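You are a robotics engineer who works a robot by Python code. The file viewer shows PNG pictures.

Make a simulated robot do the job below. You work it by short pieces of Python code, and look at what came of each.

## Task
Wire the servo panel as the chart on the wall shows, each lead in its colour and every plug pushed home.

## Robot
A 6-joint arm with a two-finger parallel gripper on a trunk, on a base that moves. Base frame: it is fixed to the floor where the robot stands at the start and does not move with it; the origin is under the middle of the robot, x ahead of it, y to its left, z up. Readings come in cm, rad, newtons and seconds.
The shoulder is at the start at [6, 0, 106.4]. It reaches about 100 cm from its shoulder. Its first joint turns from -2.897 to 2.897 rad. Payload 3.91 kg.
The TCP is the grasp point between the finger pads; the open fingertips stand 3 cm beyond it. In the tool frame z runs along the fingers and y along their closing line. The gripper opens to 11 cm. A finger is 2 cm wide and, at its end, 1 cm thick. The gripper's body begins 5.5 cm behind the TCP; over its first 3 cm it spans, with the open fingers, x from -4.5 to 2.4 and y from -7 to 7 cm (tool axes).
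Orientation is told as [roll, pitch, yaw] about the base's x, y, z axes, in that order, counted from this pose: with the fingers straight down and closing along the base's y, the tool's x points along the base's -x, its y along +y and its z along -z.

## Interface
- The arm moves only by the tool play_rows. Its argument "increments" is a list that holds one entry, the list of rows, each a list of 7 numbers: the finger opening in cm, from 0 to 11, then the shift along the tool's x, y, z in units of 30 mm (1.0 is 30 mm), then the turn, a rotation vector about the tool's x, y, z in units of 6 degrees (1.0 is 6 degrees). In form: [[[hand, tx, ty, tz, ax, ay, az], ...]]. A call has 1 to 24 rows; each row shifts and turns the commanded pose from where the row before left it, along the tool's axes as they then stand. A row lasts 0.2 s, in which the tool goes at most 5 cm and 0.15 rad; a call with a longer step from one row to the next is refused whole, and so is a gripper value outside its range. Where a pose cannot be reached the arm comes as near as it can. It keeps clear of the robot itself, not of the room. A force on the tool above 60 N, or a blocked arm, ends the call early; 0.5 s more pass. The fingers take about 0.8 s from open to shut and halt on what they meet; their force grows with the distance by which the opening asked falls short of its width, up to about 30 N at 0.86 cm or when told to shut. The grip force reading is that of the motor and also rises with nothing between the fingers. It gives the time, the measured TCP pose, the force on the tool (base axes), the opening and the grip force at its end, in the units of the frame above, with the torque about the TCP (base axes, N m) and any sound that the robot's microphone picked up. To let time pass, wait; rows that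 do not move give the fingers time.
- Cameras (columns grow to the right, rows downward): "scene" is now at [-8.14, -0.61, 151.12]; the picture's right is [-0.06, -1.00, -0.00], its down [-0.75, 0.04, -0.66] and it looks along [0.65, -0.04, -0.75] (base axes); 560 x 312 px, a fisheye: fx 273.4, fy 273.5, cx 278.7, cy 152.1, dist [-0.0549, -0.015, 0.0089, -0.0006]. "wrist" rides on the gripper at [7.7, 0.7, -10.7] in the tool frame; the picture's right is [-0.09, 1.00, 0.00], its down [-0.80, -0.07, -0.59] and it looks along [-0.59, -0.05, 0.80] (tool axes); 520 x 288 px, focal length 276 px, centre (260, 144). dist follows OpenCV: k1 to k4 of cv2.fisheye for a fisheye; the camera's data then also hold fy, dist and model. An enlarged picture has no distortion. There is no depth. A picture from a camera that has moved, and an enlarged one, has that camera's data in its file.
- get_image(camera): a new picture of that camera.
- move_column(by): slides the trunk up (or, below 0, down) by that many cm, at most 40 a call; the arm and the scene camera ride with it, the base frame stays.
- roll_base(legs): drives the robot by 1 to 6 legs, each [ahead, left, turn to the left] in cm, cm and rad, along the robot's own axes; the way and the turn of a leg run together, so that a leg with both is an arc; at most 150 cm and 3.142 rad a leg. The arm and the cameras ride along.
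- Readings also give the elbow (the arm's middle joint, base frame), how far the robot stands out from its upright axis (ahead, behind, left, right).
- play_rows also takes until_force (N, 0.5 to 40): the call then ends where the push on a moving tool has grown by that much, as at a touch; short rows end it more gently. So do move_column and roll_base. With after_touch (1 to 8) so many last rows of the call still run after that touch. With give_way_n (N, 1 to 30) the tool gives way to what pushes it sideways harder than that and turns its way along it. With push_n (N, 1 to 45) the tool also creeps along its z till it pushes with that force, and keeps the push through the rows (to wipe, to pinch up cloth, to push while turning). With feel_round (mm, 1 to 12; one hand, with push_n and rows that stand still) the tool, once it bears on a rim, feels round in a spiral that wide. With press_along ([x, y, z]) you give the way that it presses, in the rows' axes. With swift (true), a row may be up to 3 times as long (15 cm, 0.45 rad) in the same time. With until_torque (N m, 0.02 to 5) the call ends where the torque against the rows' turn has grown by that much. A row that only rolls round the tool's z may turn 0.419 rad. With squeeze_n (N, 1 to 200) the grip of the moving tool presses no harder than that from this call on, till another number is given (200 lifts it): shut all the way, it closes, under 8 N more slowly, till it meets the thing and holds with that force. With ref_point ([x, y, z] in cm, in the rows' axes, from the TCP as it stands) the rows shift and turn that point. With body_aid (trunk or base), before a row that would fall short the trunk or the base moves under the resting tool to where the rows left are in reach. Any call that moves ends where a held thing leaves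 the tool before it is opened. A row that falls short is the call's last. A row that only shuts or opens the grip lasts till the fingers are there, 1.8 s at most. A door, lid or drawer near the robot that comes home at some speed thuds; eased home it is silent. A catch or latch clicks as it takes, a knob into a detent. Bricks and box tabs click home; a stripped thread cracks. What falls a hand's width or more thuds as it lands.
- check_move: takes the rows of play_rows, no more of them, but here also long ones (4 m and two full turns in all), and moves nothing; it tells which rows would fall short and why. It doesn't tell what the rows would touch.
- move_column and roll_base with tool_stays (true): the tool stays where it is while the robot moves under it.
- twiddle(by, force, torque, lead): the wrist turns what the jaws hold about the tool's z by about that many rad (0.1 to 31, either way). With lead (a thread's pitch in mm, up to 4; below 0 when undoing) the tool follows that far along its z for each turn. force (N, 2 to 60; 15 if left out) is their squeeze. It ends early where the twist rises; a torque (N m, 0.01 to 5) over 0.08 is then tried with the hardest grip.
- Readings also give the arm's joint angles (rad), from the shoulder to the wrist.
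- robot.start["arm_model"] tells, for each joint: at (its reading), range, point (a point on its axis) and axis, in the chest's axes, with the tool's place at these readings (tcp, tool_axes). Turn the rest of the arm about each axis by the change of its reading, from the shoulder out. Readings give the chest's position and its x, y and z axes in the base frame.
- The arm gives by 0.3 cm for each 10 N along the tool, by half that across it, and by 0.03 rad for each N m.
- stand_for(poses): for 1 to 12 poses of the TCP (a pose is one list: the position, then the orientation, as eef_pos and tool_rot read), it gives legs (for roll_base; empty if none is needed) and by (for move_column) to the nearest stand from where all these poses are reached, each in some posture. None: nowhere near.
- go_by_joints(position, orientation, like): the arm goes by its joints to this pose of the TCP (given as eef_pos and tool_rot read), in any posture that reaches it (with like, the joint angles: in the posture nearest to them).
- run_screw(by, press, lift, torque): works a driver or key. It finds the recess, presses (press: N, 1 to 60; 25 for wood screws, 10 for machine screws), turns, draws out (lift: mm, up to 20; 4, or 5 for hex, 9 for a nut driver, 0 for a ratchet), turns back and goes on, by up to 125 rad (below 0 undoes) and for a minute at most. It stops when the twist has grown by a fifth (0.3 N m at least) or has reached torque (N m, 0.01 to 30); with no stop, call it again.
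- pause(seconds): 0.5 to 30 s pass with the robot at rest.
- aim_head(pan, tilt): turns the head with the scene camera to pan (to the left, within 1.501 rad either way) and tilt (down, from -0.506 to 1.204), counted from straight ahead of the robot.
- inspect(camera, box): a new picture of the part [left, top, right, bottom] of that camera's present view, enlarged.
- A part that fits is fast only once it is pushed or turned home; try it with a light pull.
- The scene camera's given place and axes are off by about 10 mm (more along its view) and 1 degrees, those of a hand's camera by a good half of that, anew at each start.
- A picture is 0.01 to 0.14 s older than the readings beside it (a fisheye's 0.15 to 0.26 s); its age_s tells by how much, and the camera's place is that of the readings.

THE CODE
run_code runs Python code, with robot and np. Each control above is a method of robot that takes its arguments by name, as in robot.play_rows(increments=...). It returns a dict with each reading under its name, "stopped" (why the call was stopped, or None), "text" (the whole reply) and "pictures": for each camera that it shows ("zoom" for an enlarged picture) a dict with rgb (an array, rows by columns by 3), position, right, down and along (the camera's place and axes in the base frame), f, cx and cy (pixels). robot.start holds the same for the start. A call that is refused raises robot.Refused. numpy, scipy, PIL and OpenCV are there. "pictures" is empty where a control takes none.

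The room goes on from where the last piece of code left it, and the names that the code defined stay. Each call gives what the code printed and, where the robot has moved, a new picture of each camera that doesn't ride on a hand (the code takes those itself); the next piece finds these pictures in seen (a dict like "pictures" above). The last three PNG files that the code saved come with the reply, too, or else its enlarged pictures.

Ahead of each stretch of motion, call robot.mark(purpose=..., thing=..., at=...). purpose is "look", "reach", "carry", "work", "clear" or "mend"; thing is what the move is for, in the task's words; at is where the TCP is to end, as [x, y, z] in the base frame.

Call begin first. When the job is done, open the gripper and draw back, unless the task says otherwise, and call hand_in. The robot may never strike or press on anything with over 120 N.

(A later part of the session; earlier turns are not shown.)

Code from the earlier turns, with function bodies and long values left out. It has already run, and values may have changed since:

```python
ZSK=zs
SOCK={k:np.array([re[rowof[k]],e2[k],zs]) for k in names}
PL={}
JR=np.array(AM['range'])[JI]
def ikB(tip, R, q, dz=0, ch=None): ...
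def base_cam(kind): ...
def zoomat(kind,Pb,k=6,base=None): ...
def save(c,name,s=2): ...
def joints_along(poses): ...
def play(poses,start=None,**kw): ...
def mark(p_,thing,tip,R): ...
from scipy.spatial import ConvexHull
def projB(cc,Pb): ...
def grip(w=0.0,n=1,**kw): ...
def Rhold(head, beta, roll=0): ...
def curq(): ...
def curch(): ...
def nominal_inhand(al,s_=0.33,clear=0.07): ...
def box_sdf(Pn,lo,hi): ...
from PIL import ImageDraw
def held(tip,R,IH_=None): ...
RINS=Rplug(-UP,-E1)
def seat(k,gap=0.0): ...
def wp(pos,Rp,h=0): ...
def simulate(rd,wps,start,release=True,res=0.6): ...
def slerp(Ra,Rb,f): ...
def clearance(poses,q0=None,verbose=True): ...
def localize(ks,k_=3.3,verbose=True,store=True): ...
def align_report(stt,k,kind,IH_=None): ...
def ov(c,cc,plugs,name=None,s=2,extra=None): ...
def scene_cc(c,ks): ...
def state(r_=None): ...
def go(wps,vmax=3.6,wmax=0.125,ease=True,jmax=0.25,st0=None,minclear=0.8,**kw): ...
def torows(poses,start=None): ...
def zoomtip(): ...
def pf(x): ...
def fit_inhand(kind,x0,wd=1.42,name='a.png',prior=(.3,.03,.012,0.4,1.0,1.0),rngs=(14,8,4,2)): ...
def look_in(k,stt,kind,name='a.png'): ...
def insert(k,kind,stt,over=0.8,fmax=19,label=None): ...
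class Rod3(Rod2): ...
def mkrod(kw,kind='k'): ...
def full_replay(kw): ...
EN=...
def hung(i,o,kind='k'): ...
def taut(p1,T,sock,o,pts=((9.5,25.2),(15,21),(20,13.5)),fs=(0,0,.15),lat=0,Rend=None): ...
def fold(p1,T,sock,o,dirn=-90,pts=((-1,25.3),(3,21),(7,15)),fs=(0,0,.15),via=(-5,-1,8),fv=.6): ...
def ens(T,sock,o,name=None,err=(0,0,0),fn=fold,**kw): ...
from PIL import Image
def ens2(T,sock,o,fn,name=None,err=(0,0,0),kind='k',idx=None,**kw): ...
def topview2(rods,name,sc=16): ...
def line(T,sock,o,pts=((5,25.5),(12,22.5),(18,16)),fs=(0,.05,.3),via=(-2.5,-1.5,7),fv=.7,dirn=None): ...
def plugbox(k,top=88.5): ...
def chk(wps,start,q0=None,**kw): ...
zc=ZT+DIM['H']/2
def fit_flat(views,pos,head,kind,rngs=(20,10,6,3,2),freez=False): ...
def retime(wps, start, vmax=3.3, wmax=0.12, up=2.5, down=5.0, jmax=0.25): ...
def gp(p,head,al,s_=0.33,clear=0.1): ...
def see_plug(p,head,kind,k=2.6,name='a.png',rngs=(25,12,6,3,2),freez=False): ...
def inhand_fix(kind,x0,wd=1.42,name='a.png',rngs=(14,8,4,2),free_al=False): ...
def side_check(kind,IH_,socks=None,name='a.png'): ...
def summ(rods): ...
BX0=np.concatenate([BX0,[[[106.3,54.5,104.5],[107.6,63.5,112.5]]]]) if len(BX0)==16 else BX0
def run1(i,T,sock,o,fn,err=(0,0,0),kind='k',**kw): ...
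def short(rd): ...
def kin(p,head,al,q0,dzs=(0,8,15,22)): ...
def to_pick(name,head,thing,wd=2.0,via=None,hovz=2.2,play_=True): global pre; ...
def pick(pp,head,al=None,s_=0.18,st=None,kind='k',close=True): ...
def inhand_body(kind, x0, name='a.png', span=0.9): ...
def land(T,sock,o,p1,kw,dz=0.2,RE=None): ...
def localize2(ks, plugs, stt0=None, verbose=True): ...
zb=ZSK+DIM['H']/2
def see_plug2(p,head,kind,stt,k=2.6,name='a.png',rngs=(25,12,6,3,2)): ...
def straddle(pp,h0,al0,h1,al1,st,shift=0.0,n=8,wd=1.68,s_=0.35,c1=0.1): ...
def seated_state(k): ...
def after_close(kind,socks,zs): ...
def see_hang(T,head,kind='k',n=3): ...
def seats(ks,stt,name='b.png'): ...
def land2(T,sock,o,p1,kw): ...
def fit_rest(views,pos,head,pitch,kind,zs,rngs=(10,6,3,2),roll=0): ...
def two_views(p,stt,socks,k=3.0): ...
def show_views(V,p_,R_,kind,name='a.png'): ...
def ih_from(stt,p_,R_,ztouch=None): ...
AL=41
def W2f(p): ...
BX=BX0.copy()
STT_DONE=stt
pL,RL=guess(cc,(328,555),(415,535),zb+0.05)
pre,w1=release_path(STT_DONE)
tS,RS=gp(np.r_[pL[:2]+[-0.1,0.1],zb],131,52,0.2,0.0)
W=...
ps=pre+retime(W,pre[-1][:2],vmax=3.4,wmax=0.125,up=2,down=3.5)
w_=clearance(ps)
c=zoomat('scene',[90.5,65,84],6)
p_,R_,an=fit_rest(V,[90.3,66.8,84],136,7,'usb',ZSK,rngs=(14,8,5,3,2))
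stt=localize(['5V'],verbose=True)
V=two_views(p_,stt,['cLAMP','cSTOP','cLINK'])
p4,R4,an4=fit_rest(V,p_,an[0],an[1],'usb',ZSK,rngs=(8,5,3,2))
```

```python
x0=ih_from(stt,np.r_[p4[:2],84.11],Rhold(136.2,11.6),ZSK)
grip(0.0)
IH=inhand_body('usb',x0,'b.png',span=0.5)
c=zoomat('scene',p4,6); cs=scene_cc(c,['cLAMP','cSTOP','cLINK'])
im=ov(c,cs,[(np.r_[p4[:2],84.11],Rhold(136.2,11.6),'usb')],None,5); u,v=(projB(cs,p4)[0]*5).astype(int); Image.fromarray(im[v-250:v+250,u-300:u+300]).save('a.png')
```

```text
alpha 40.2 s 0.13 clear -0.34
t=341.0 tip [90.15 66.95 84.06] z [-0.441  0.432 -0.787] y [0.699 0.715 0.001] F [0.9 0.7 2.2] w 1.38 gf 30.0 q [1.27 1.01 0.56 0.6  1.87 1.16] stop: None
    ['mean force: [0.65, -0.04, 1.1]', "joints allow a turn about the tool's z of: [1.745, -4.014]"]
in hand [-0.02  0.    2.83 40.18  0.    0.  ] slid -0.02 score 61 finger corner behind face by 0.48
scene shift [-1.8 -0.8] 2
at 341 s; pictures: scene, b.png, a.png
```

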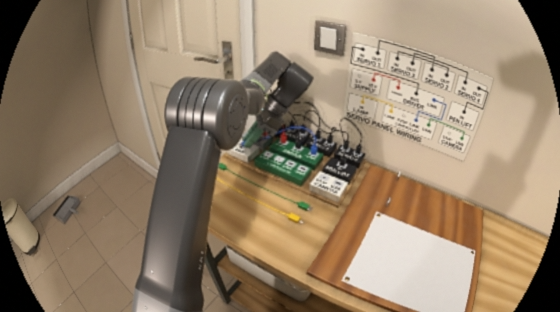

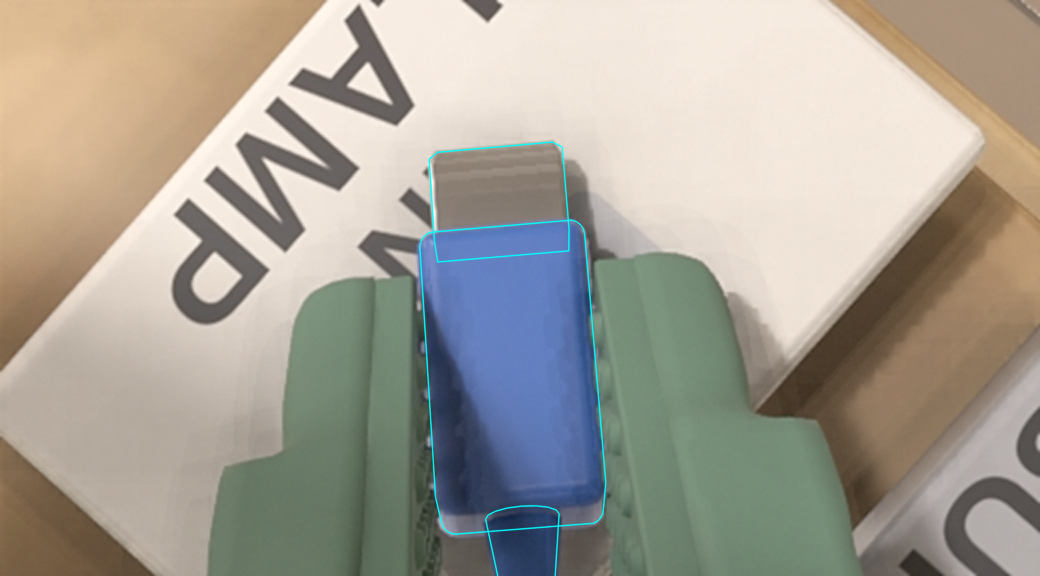

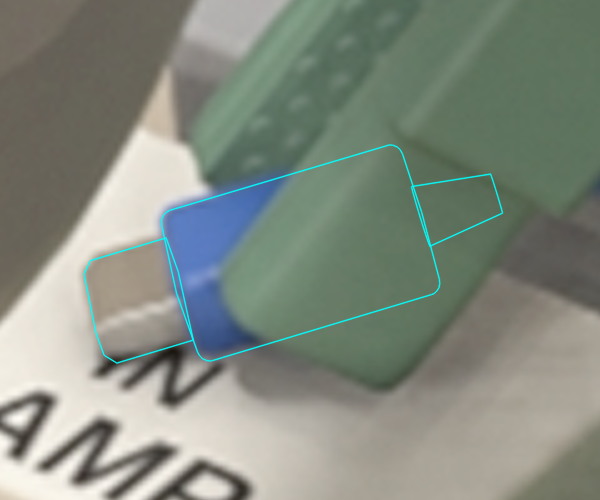

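```python
st=state(); p0,Rp0=held(*st); S_=seat('cLINK')
W=[wp(p0+[-0.5,-0.8,2.6],slerp(Rp0,RINS,.06)),wp([87.8,60.5,91.5],slerp(Rp0,RINS,.45)),wp([87.8,54,92.5],slerp(Rp0,RINS,.9)),wp(S_+[-0.4,0.1,3.8],RINS),wp(S_+[0,0,1.8],RINS)]
ps=retime(W,st,vmax=2.6,wmax=0.13,up=2.5,down=4); assert joints_along(ps); w_=clearance(ps); assert min(v[0] for v in w_.values())>1.2
mark('carry','blue lead (DRIVER LINK to CONTROLLER LINK), second plug',*W[-1][:2])
r=play(ps,st)
stt=localize(['cLINK','cCAM','cSTOP','cLAMP','camSTOP','camUSB'])
align_report(stt,'cLINK','usb'); look_in('cLINK',stt,'usb'); save(base_cam('wrist'),'w.png'); seats(['12V','pen'],stt)
```

```text
rows 17 ik ok True limit hit False min [ 1.15  0.38  0.56 -0.64  0.38  0.67] max [1.27 1.01 1.69 0.6  1.87 1.16] max step [0.02 0.07 0.11 0.12 0.18 0.08]
clearance {'cam': (10.2, [90.5, 51.9, 86.3]), 'body': (6.2, [90.0, 66.9, 84.5]), 'wrist': (1.6, [90.0, 66.9, 84.5]), 'fore': (3.3, [90.0, 66.9, 84.5])}
t=344.7 tip [90.46 51.91 86.29] z [ 0.645 -0.001 -0.764] y [-0.003  1.    -0.005] F [ 0.5 -0.7  1.1] w 1.37 gf 29.8 q [ 1.22  0.46  1.7  -0.64  0.38  0.87] stop: None
    ["joints allow a turn about the tool's z of: [2.094, -3.84]"]
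    err [ 0.05 -0.14  0.07] [-0.005  0.003  0.005]
   cLINK [7.6 3.2] 1.0 
   cCAM [9.3 3.1] 1.0 
   cSTOP [5.  3.9] 1.32 
   cLAMP [3.1 4. ] 1.24 
   camSTOP [11.2  2.9] 1.22 
   camUSB [13.2  2.5] 1.02 
   shift [-0.167 -0.128  0.017] [0.3 0.2 1. ] sd [0.016 0.009 0.009] res [-0.6  0.4 -0.5  0.1  0.6 -0.3  0.  -0.   0.5 -0.3 -0.1  0.1]
tip - socket [-0.086 -0.111  0.957] axis [-0.003 -0.005 -1.   ] w [ 0.006 -1.     0.005]
at 345 s; pictures: scene, a.png, w.png, b.png
```

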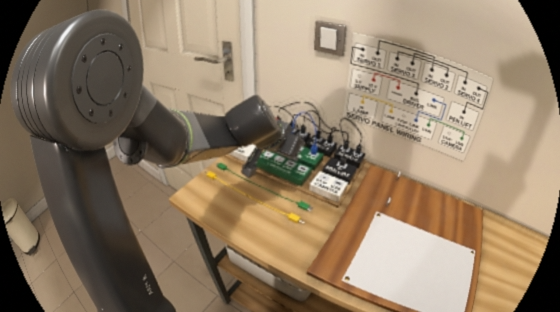

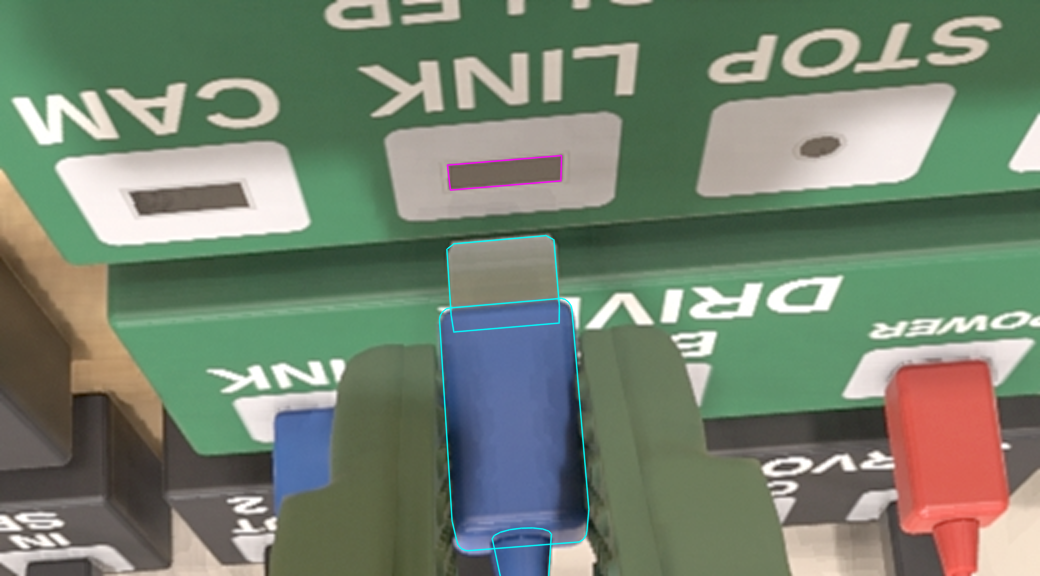

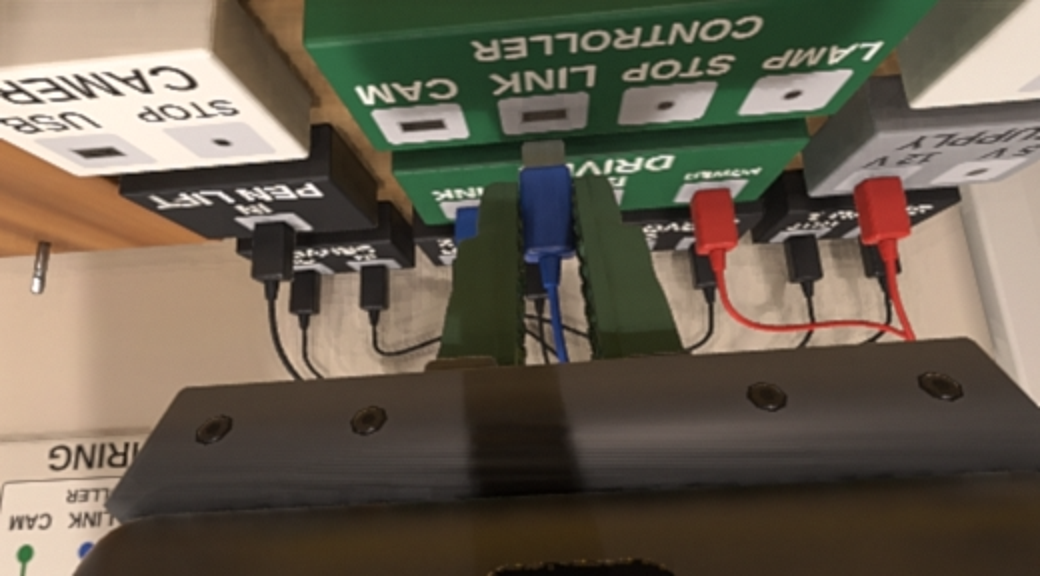

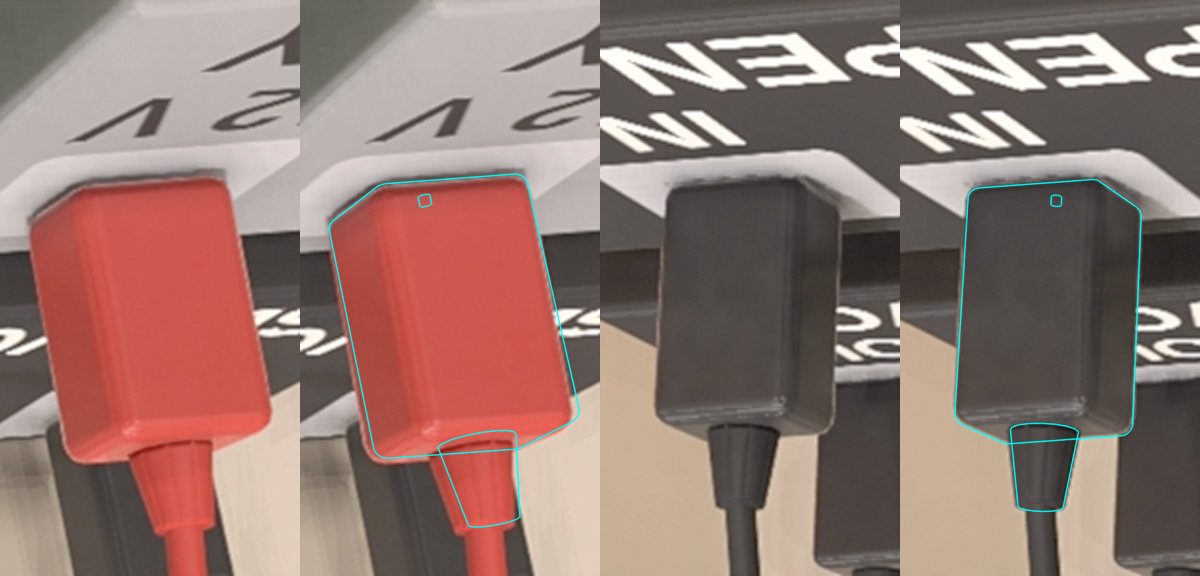

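```python
r=insert('cLINK','usb',stt,label='blue lead, plug into CONTROLLER LINK')
stt=localize(['cCAM','cSTOP','cLAMP','camSTOP','camUSB'],verbose=False)
align_report(stt,'cLINK','usb'); look_in('cLINK',stt,'usb'); STT_DONE=stt
```

```text
tip - socket [-0.086 -0.111  0.957] axis [-0.003 -0.005 -1.   ] w [ 0.006 -1.     0.005]
t=347.7 tip [90.56 51.86 84.51] z [ 0.647 -0.    -0.763] y [-0.003  1.    -0.003] F [ 1.2 -0.3 -0.2] w 1.37 gf 29.7 q [ 1.23  0.49  1.73 -0.74  0.32  0.98] stop: None
    ["joints allow a turn about the tool's z of: [2.094, -4.014]", 'heard: snap']
tip - socket [ 0.058  0.014 -0.953] axis [ 0.    -0.005 -1.   ] w [ 0.005 -1.     0.005]
at 348 s; pictures: scene, a.png
```

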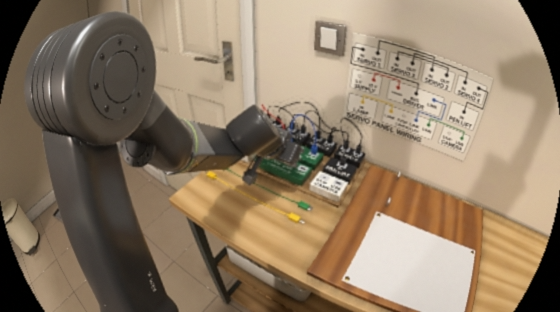

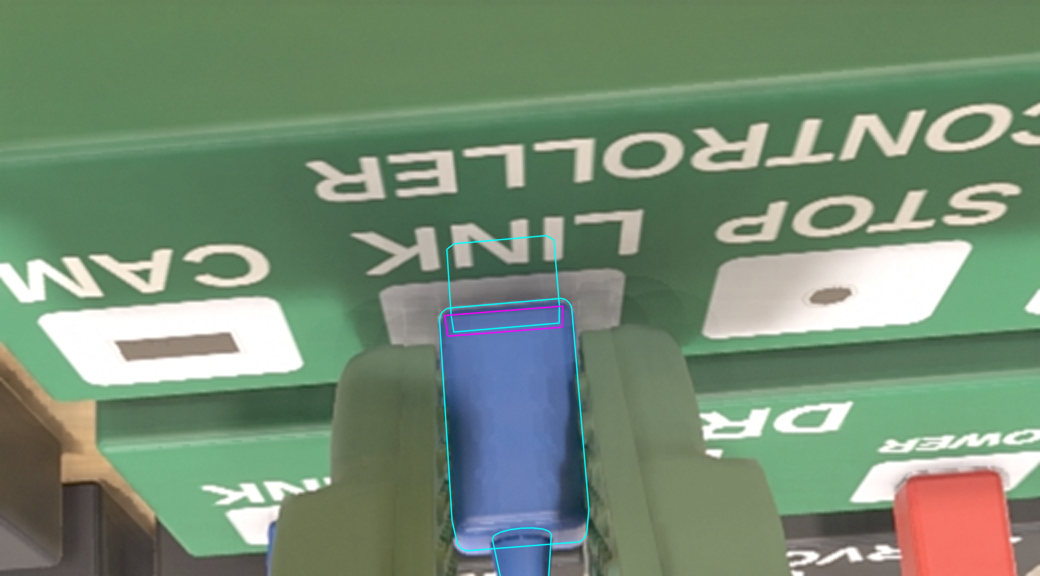

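```python
IH=nominal_inhand(AL,0.18,0.0)
def lying(i,p,head,kind):
    rd=mkrod(EN[i],kind)
    for j in range(12): rd.step(np.array(p,float),Rhold(head,0),damp=0.05)
    return rd
def dragsim(p,head,kind,wps,idx=(2,3,5,7,8,9),name=None):
    rods=[]
    for i in idx:
        rd=lying(i,p,head,kind); simulate(rd,wps,wp(p,Rhold(head,0))[:2],res=0.8); rods.append(rd)
    print(' '.join(short(rd) for rd in rods))
    if name: topview3(rods,name)
def topview3(rods,name,sc=16):
    W_,H_=int(55*sc),int(40*sc); im=Image.new('RGB',(W_,H_+int(16*sc)),'white'); d=ImageDraw.Draw(im)
    f=lambda p_:((75-p_[1])*sc,(105-p_[0])*sc); g=lambda p_:((75-p_[1])*sc,H_+(95-p_[2])*sc)
    for lo,hi in BX: d.rectangle([f(hi),f(lo)],outline='gray')
    for k,v in SOCK.items(): x,y=f(v); d.ellipse([x-4,y-4,x+4,y+4],outline='black')
    d.line([g([0,75,ZSK]),g([0,35,ZSK])],fill='gray'); cols=['red','green','blue','orange','purple','brown']
    for i,rd in enumerate(rods):
        for ff in(f,g):
            d.line([ff(p_) for p_ in rd.prev[:rd.N+1]],fill=cols[i%6],width=2)
            q=np.array([ff(p_) for p_ in rd.prev[rd.N+1:]]); d.polygon([tuple(a) for a in q[ConvexHull(q).vertices]],outline=cols[i%6])
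    im.save(name)
BX=np.concatenate([BX0,plugbox('cLINK',92)])
pY=np.r_[PL['yellowL'][:2],zc]; RY=Rhold(90,0); S_=seat('cLAMP')
def WY(p): return [wp(p+[0.3,-0.8,3],slerp(RY,RINS,.04)),wp([80.5,66,88],slerp(RY,RINS,.3)),wp([86.5,61.5,90],slerp(RY,RINS,.8)),wp(S_+[-0.4,0.2,3.6],RINS),wp(S_+[0,0,2.3],RINS)]
dragsim(pY,90,'yellow',WY(pY)+[wp(S_,RINS)],name='a.png')
pG=np.r_[PL['greenR'][:2],zc]; RG=Rhold(-90,0); SG=seat('camUSB')
def WG(p,far=(75,29.5)): return [wp(p+[-0.6,-1.5,3],slerp(RG,RINS,.02)),wp([far[0]+1.5,far[1]+4,86.5],slerp(RG,RINS,.1)),wp([far[0]+1,far[1],88],slerp(RG,RINS,.25)),wp([83,32.5,89.5],slerp(RG,RINS,.65)),wp(SG+[-1,-0.6,3.6],slerp(RG,RINS,.97)),wp(SG+[0,0,1.9],RINS)]
dragsim(pG,-90,'usb',WG(pG)+[wp(SG,RINS)],name='b.png')
BX=BX0.copy()
```

```text
(78.9 44.9 80.5 h-129 p-0 r0) (79.8 44.3 80.6 h-146 p6 r0) (79.2 44.3 80.5 h-135 p0 r0) (78.9 45.3 80.5 h-142 p0 r0) (79.6 44.8 80.5 h-133 p0 r0) (79.4 44.4 80.5 h-137 p0 r0)
(81.3 51.7 80.5 h126 p0 r0) (81.2 52.4 80.8 h144 p14 r-0) (81.0 52.7 80.5 h129 p0 r-0) (81.0 51.7 80.5 h129 p0 r0) (81.2 51.8 80.5 h127 p0 r0) (80.9 52.9 80.7 h132 p9 r-0)
at 348 s; pictures: a.png, b.png
```

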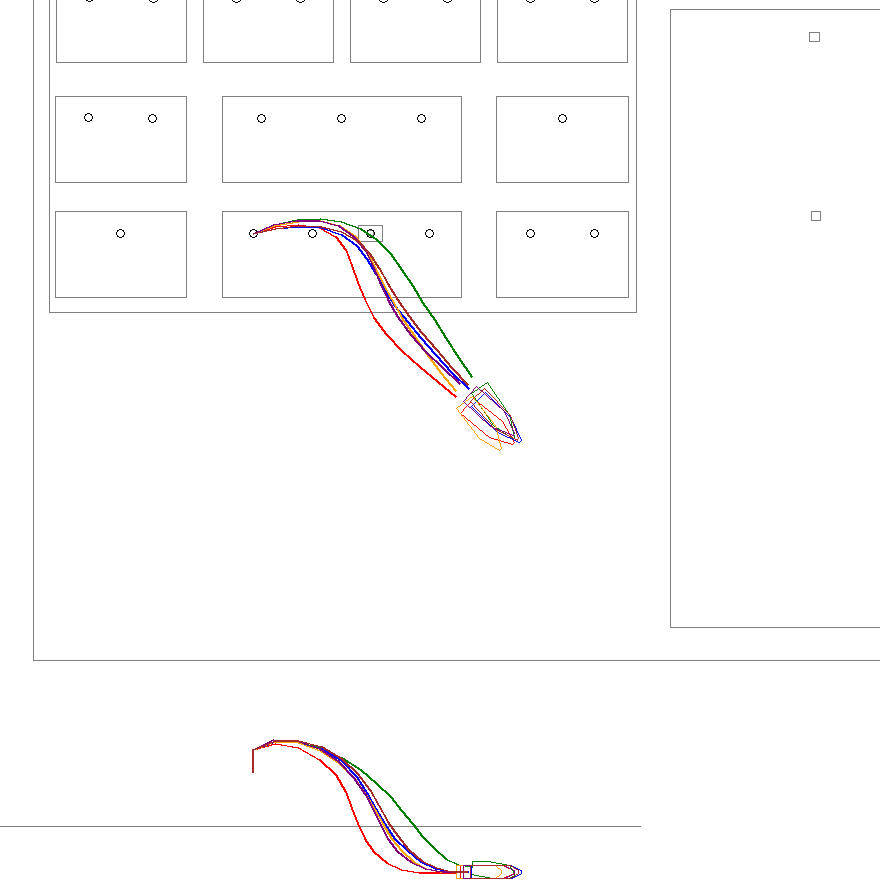

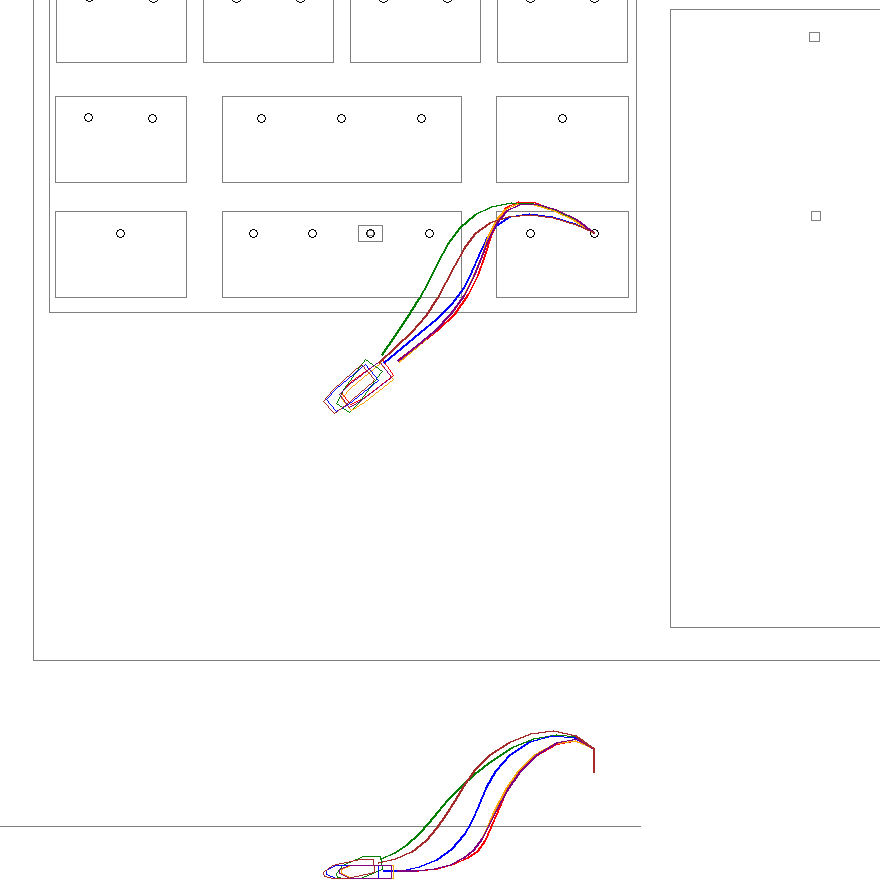

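```python
import inspect
import types
r=robot.get_image(camera='scene'); Image.fromarray(r['pictures']['scene']['rgb']).resize((1120,624),Image.LANCZOS).save('a.png')
z=zoomat('scene',[83,55,81],3.5); Image.fromarray(z['rgb']).resize((1120,624),Image.LANCZOS).save('b.png')
print(r['text'])
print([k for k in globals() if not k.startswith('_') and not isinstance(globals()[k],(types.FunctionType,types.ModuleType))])
```

```text
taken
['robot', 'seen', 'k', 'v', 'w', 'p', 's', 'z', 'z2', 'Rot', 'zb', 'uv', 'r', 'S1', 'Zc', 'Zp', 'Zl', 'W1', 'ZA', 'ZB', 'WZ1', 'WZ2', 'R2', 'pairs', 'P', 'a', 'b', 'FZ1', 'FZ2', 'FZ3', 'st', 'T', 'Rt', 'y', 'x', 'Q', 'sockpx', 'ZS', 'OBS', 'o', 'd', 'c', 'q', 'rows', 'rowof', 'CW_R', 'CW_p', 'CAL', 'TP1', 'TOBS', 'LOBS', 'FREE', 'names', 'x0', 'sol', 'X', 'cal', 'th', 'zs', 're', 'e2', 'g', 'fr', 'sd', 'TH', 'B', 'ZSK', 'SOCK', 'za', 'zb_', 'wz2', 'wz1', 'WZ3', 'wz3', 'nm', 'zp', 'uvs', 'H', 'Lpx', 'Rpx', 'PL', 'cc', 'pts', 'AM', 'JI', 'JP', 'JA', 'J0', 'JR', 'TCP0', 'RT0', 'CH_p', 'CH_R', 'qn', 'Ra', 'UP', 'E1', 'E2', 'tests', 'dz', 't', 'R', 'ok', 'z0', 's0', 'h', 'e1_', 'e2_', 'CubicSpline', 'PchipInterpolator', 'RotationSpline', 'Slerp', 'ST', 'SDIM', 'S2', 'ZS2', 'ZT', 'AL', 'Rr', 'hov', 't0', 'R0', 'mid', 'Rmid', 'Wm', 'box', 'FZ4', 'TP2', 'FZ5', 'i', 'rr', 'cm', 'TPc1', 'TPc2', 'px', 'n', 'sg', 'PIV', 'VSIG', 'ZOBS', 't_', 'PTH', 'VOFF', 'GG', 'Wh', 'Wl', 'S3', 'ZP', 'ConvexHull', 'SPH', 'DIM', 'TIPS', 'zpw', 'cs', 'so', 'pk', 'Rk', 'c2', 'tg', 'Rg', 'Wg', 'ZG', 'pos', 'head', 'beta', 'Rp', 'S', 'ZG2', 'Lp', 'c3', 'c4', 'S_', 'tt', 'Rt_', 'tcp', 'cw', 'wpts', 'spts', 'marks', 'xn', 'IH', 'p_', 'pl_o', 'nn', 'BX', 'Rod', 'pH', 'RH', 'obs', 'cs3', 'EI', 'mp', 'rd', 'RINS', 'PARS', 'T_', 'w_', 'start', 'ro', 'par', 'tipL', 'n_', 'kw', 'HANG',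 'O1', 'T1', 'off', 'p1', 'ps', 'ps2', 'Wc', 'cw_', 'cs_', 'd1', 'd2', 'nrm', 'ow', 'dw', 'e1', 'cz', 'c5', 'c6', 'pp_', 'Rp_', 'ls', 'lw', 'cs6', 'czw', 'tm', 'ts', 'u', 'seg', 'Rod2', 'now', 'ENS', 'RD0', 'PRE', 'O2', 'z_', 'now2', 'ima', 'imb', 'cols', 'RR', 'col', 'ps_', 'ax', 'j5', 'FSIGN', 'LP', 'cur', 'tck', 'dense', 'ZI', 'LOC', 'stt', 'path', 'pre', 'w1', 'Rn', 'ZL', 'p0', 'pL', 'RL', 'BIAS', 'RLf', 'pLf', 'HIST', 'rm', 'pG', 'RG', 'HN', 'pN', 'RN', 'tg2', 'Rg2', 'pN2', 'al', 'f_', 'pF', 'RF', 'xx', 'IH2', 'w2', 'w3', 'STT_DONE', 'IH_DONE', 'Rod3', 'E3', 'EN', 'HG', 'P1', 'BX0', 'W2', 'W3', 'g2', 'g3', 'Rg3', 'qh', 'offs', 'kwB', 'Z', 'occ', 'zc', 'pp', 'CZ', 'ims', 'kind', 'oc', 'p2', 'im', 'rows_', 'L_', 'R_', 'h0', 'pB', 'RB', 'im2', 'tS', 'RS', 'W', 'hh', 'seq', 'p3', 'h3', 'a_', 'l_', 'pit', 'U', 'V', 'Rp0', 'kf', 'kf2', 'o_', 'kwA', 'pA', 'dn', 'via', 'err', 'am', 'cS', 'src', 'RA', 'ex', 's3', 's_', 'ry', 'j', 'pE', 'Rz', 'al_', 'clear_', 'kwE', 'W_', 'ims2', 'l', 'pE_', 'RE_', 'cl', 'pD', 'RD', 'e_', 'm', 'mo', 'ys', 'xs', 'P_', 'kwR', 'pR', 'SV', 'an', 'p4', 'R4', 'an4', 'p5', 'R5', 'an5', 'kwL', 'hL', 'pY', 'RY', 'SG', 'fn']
at 348 s; pictures: a.png, b.png
```

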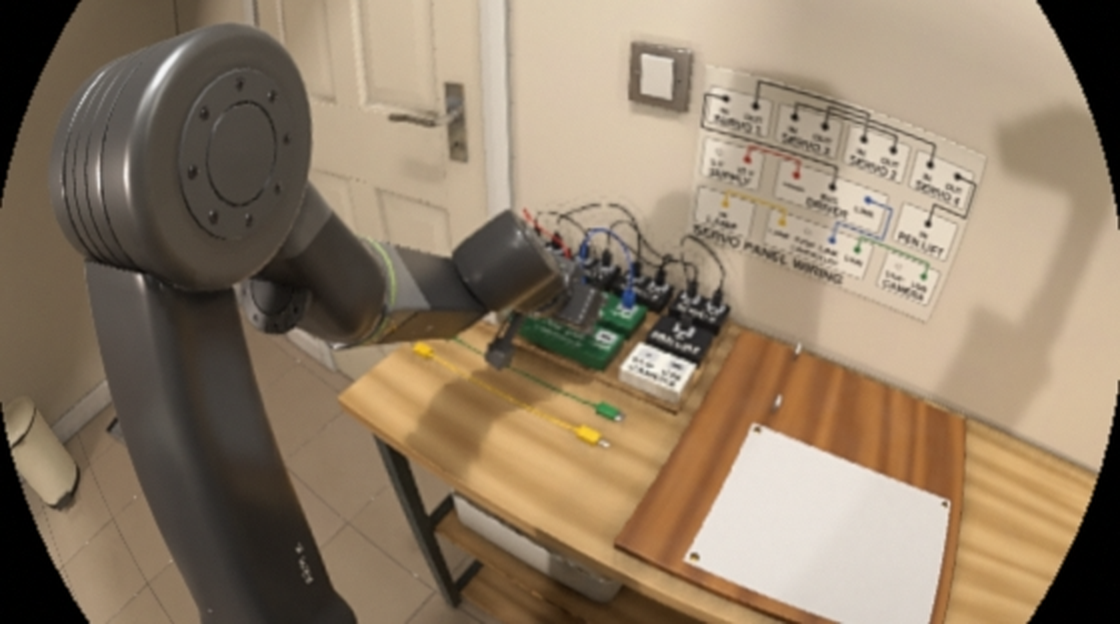

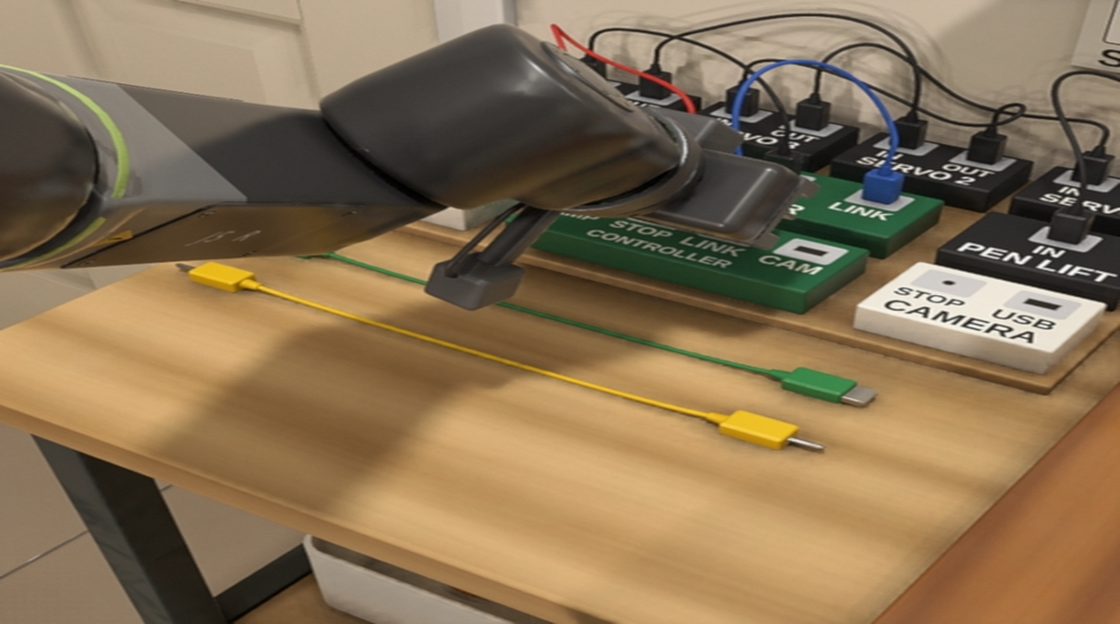

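```python
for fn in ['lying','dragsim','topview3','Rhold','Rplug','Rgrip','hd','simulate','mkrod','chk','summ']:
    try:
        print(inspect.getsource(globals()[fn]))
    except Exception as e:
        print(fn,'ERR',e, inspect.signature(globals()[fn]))
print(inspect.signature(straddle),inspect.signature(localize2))
print(RINS, RY, S_, SG, AL, IH)
print({k:v.round(2).tolist() for k,v in SOCK.items()})
p=to_pick('yellowL',90,'x',wd=2.5,via=[83,58,90],play_=False)
```

```text
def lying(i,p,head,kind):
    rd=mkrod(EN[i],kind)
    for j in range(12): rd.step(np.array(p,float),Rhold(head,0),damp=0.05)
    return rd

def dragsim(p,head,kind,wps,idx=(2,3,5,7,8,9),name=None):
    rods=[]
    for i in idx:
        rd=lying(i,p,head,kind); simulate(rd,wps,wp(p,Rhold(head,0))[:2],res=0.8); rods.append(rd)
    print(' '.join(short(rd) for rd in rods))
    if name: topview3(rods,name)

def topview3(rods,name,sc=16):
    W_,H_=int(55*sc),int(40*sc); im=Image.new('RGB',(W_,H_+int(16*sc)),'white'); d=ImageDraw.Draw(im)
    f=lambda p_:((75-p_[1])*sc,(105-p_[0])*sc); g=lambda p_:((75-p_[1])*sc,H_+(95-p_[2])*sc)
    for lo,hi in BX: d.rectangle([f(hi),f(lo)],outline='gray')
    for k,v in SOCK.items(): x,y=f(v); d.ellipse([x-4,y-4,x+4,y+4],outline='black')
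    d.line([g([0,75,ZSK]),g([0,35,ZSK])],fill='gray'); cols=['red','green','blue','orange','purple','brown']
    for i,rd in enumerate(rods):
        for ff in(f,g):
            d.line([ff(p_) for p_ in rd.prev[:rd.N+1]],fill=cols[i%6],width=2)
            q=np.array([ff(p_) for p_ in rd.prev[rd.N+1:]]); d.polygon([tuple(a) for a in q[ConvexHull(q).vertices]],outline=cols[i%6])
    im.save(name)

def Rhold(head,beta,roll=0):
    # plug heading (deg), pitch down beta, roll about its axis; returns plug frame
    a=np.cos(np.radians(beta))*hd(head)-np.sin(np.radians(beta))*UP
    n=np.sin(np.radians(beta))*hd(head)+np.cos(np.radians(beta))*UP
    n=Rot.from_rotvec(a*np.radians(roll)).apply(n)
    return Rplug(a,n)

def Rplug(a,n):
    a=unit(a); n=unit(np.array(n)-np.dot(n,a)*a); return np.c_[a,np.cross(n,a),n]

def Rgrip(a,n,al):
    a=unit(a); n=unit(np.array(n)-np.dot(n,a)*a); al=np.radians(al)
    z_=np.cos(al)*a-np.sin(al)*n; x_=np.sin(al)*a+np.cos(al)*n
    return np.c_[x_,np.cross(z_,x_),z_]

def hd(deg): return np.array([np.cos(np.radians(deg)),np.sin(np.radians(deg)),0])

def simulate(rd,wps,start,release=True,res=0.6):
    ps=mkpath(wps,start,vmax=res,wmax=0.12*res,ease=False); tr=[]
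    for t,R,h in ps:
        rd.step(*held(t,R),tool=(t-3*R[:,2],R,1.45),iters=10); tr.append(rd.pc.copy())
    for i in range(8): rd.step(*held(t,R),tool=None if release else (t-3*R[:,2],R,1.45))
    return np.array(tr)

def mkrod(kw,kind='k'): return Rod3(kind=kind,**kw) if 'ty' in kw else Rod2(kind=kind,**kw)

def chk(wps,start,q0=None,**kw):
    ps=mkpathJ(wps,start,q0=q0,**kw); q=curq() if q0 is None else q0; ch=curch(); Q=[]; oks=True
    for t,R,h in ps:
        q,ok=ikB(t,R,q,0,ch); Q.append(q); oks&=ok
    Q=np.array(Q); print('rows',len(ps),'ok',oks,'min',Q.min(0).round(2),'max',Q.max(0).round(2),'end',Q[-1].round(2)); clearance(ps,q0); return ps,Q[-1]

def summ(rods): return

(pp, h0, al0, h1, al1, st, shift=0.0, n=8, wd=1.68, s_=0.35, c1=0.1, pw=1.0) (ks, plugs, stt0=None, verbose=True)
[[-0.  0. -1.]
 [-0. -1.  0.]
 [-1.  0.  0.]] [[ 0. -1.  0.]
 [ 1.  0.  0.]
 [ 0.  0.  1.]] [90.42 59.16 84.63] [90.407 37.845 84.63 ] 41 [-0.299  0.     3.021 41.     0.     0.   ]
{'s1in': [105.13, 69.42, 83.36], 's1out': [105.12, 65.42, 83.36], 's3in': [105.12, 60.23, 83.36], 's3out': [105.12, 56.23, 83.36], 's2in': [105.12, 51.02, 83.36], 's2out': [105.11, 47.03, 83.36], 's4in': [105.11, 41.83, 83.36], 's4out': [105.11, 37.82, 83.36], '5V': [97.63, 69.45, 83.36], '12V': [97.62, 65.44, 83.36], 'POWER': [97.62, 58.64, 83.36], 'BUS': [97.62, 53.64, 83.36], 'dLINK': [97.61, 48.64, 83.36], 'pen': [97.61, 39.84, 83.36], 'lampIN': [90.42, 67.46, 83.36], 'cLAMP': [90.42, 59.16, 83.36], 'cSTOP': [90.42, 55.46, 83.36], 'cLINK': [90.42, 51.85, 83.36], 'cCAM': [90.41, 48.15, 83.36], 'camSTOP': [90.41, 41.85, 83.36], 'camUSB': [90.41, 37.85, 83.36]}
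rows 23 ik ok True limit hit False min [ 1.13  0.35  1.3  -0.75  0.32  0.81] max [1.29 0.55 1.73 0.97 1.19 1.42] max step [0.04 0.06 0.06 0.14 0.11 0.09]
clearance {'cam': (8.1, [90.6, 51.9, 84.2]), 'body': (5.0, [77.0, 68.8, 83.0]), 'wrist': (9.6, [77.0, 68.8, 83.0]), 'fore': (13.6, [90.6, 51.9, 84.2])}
at 348 s; pictures: none, as the robot has not moved
```

```python
import time
IH=nominal_inhand(41,0.2,0.0); S_=seat('cLAMP'); RY=Rhold(90,0); pY=np.r_[PL['yellowL'][:2],80.5]
t0_=time.time()
dragsim(pY,90,'yellow',WY(pY)+[wp(S_,RINS)],name='a.png'); print(time.time()-t0_)
RY2=Rhold(-90,0); pY2=np.r_[PL['yellowR'][:2],80.5]
Wb=[wp(pY2+[0,0.3,3],slerp(RY2,RINS,.04)),wp([80.5,46,88],slerp(RY2,RINS,.3)),wp([86.5,55,90],slerp(RY2,RINS,.8)),wp(S_+[-0.4,-0.2,3.6],RINS),wp(S_,RINS)]
dragsim(pY2,-90,'yellow',Wb,name='b.png')
```

```text
(78.9 44.9 80.5 h-129 p-0 r0) (79.4 44.6 80.5 h-135 p0 r0) (79.2 44.2 80.5 h-136 p0 r0) (79.2 45.2 80.5 h-139 p0 r0) (79.4 44.3 80.5 h-136 p0 r0) (79.4 44.4 80.5 h-137 p0 r0)
4.356869459152222
(77.6 68.7 80.5 h160 p0 r-0) (78.5 69.2 80.6 h176 p6 r0) (78.2 69.4 80.5 h151 p0 r-0) (77.5 68.7 80.5 h165 p0 r-0) (78.8 69.2 80.6 h169 p7 r0) (78.4 69.7 80.5 h157 p2 r-0)
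at 348 s; pictures: a.png, b.png
```

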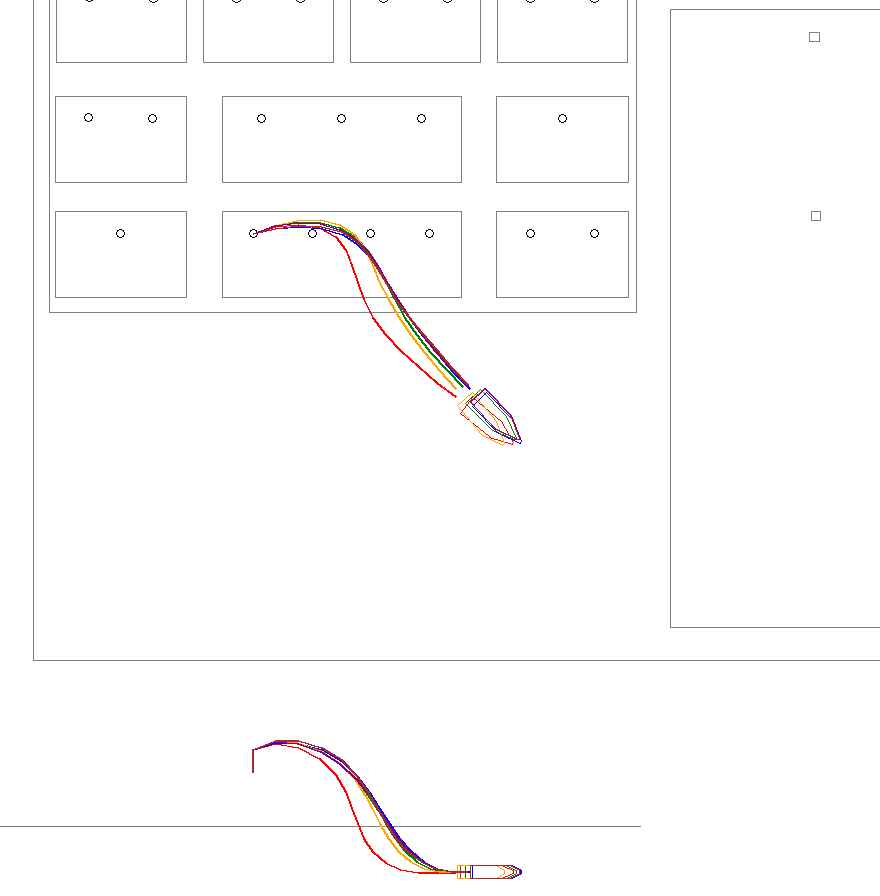

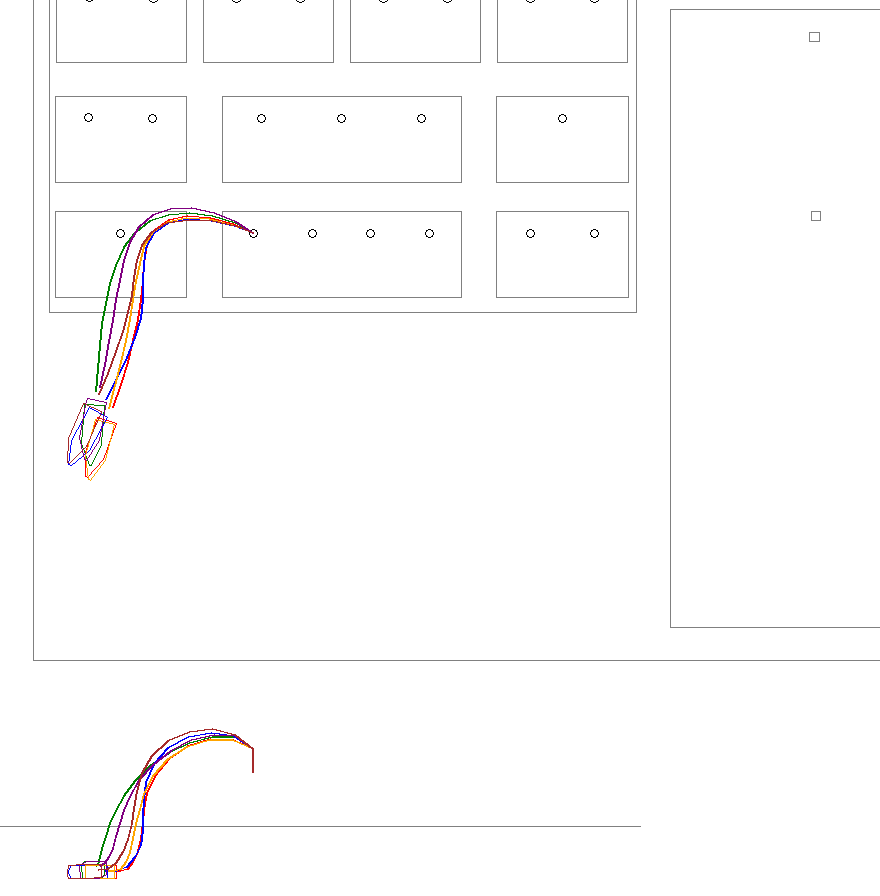

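```python
def bodypts():
    P=[[x,y,z] for x in(-2.4,0,2.4) for y in np.linspace(-6.5,6.5,14) for z in np.linspace(-5.5,-10.5,6)]+[[-4.5,y,z] for y in np.linspace(-2.5,2.5,6) for z in np.linspace(-6,-13,8)]
    P+=[[4.6*np.cos(a),4.6*np.sin(a),z] for a in np.linspace(0,2*np.pi,16,endpoint=False) for z in np.linspace(-11,-21,8)]
    return np.array(P)
BP=bodypts()
def bodyclear(t,R,boxes):
    bx=np.array(boxes,float); sd,_=box_sdf(t-3*R[:,2]+BP@R.T,bx[:,0],bx[:,1]); return round(float(sd.min()),1)
pl_=plugbox('cLINK',88.0)+plugbox('cLAMP',88.0)
q0=np.array([1.25,0.45,1.4,-0.75,1.2,1.0]); q0=curq()
for p_ in([79.3,44.5,80.5],[78,44,80.5],[77,45,80.5]):
  for h in(-110,-120,-135):
    for al in(41,48):
        t,R=gp(p_,h,al); 
        qq=curq()
        for f in np.linspace(0.1,1,10): qq,ok=ikB(t*f+(1-f)*np.array([85,52,92]),slerp(STT_DONE[1],R,f),qq,0,curch())
        print(p_[:2],h,al,'plugs',bodyclear(t,R,pl_),'boxes',bodyclear(t,R,BX0),qq.round(2),ok)
print(JR)
```

```text
[79.3, 44.5] -110 41 plugs 1.2 boxes 1.2 [ 1.13  0.81  1.37 -0.56  1.64 -0.62] True
[79.3, 44.5] -110 48 plugs 1.6 boxes 2.0 [ 1.15  0.75  1.39 -0.5   1.56 -0.65] True
[79.3, 44.5] -120 41 plugs 0.5 boxes 0.2 [ 1.16  0.85  1.28 -0.48  1.74 -0.54] True
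[79.3, 44.5] -120 48 plugs 1.7 boxes 1.2 [ 1.18  0.79  1.31 -0.43  1.65 -0.56] True
[79.3, 44.5] -135 41 plugs 0.0 boxes -0.0 [ 1.22  0.9   1.15 -0.35  1.88 -0.41] True
[79.3, 44.5] -135 48 plugs 0.5 boxes 1.1 [ 1.23  0.84  1.2  -0.3   1.78 -0.41] True
[78, 44] -110 41 plugs 2.3 boxes 1.2 [ 1.13  0.78  1.42 -0.56  1.62 -0.61] True
[78, 44] -110 48 plugs 2.8 boxes 2.1 [ 1.15  0.73  1.44 -0.5   1.54 -0.64] True
[78, 44] -120 41 plugs 1.4 boxes 1.2 [ 1.16  0.82  1.33 -0.48  1.72 -0.53] True
[78, 44] -120 48 plugs 2.6 boxes 2.0 [ 1.18  0.76  1.36 -0.42  1.63 -0.55] True
[78, 44] -135 41 plugs 0.6 boxes -0.0 [ 1.22  0.87  1.21 -0.34  1.86 -0.4 ] True
[78, 44] -135 48 plugs 1.6 boxes 1.1 [ 1.24  0.81  1.25 -0.3   1.75 -0.4 ] True
[77, 45] -110 41 plugs 3.4 boxes 1.4 [ 1.1   0.77  1.44 -0.54  1.62 -0.58] True
[77, 45] -110 48 plugs 3.8 boxes 2.3 [ 1.12  0.72  1.46 -0.49  1.54 -0.61] True
[77, 45] -120 41 plugs 1.9 boxes 1.2 [ 1.14  0.81  1.35 -0.46  1.72 -0.51] True
[77, 45] -120 48 plugs 2.8 boxes 2.1 [ 1.16  0.75  1.38 -0.41  1.63 -0.53] True
[77, 45] -135 41 plugs 1.5 boxes 0.8 [ 1.2   0.86  1.23 -0.33  1.85 -0.38] True
[77, 45] -135 48 plugs 2.5 boxes 1.7 [ 1.21  0.8   1.27 -0.29  1.75 -0.38] True
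[[-2.862  2.862]
 [-1.466  2.059]
 [ 0.035  2.653]
 [-2.862  2.862]
 [-2.007  2.007]
 [-3.002  3.002]]
at 348 s; pictures: none, as the robot has not moved
```

```python
def WY2(p,a=(79.5,65,86),b=(85.5,60.5,88.3),fa=.3,fb=.8): return [wp(p+[0.2,-0.8,2.4],slerp(RY,RINS,.04)),wp(a,slerp(RY,RINS,fa)),wp(b,slerp(RY,RINS,fb)),wp(S_+[-0.6,0.1,2.8],slerp(RY,RINS,.99)),wp(S_+[0,0,2.3],RINS)]
for a,b,fa,fb in [((79.5,65,86),(85.5,60.5,88.3),.3,.8),((78,63,86),(84.5,59,88.3),.3,.8),((78,61,86),(84.5,57.5,88.3),.25,.75),((81,66,85.5),(86.5,61.5,88),.3,.75)]:
    W=WY2(pY,a,b,fa,fb); print(a,b); dragsim(pY,90,'yellow',W+[wp(S_,RINS)],name='a.png' if a[0]==79.5 else ('b.png' if a[1]==63 else None))
    g,Rg=gp(pY,90,41); qq,_=ikB(g,Rg,np.array([1.2,.45,1.6,-.7,1.1,1.]),0,curch()); _=chk(W,(g,Rg),q0=qq)
```

```text
(79.5, 65, 86) (85.5, 60.5, 88.3)
(78.7 43.7 80.5 h-134 p-0 r0) (79.6 43.1 80.5 h-134 p0 r0) (78.8 43.0 80.5 h-133 p0 r0) (79.1 44.1 80.5 h-129 p-0 r0) (80.1 42.5 80.5 h-132 p0 r0) (78.9 43.2 80.5 h-132 p0 r0)
rows 18 ok True min [ 1.04  0.43  1.39 -0.78  0.45  1.  ] max [1.27 0.56 1.66 0.94 1.09 1.35] end [ 1.08  0.5   1.66 -0.78  0.45  1.11]
clearance {'cam': (10.5, [90.2, 59.2, 86.7]), 'body': (4.6, [77.1, 68.9, 82.4]), 'wrist': (9.3, [77.1, 68.9, 82.4]), 'fore': (15.6, [90.2, 59.2, 86.7])}
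(78, 63, 86) (84.5, 59, 88.3)
(79.4 43.5 80.5 h-126 p-0 r0) (79.4 42.6 80.5 h-129 p0 r0) (79.2 42.8 80.5 h-129 p0 r0) (79.8 43.7 80.5 h-134 p0 r0) (79.3 43.0 80.5 h-129 p-0 r0) (79.4 43.0 80.5 h-131 p0 r0)
rows 18 ok True min [ 1.05  0.39  1.44 -0.78  0.45  0.98] max [1.27 0.56 1.66 0.94 1.09 1.35] end [ 1.08  0.5   1.66 -0.78  0.45  1.11]
clearance {'cam': (10.5, [90.2, 59.2, 86.7]), 'body': (4.6, [77.1, 68.9, 82.4]), 'wrist': (9.3, [77.1, 68.9, 82.4]), 'fore': (15.6, [90.2, 59.2, 86.7])}
(78, 61, 86) (84.5, 57.5, 88.3)
(80.3 43.3 80.5 h-129 p0 r0) (80.3 42.7 80.5 h-129 p0 r0) (79.3 43.0 80.5 h-130 p0 r0) (80.1 43.3 80.5 h-132 p0 r0) (79.3 43.0 80.5 h-130 p0 r0) (79.6 43.2 80.5 h-130 p0 r0)
rows 18 ok True min [ 1.06  0.39  1.45 -0.78  0.45  0.93] max [1.3  0.56 1.66 0.94 1.13 1.35] end [ 1.08  0.5   1.66 -0.78  0.45  1.11]
clearance {'cam': (10.5, [90.2, 59.2, 86.7]), 'body': (4.6, [77.1, 68.9, 82.4]), 'wrist': (9.3, [77.1, 68.9, 82.4]), 'fore': (15.6, [90.2, 59.2, 86.7])}
(81, 66, 85.5) (86.5, 61.5, 88)
(78.8 44.1 80.5 h-132 p-0 r0) (82.0 43.3 80.8 h-132 p13 r0) (78.7 43.2 80.5 h-134 p0 r0) (79.1 44.2 80.5 h-133 p-0 r0) (80.7 42.7 80.6 h-134 p7 r0) (79.1 43.0 80.5 h-132 p0 r0)
rows 18 ok True min [ 1.05  0.46  1.34 -0.78  0.45  0.99] max [1.27 0.56 1.66 0.95 1.08 1.35] end [ 1.08  0.5   1.66 -0.78  0.45  1.11]
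clearance {'cam': (10.5, [90.2, 59.2, 86.7]), 'body': (4.6, [77.1, 68.9, 82.4]), 'wrist': (9.3, [77.1, 68.9, 82.4]), 'fore': (15.6, [90.2, 59.2, 86.7])}
at 348 s; pictures: a.png, b.png
```

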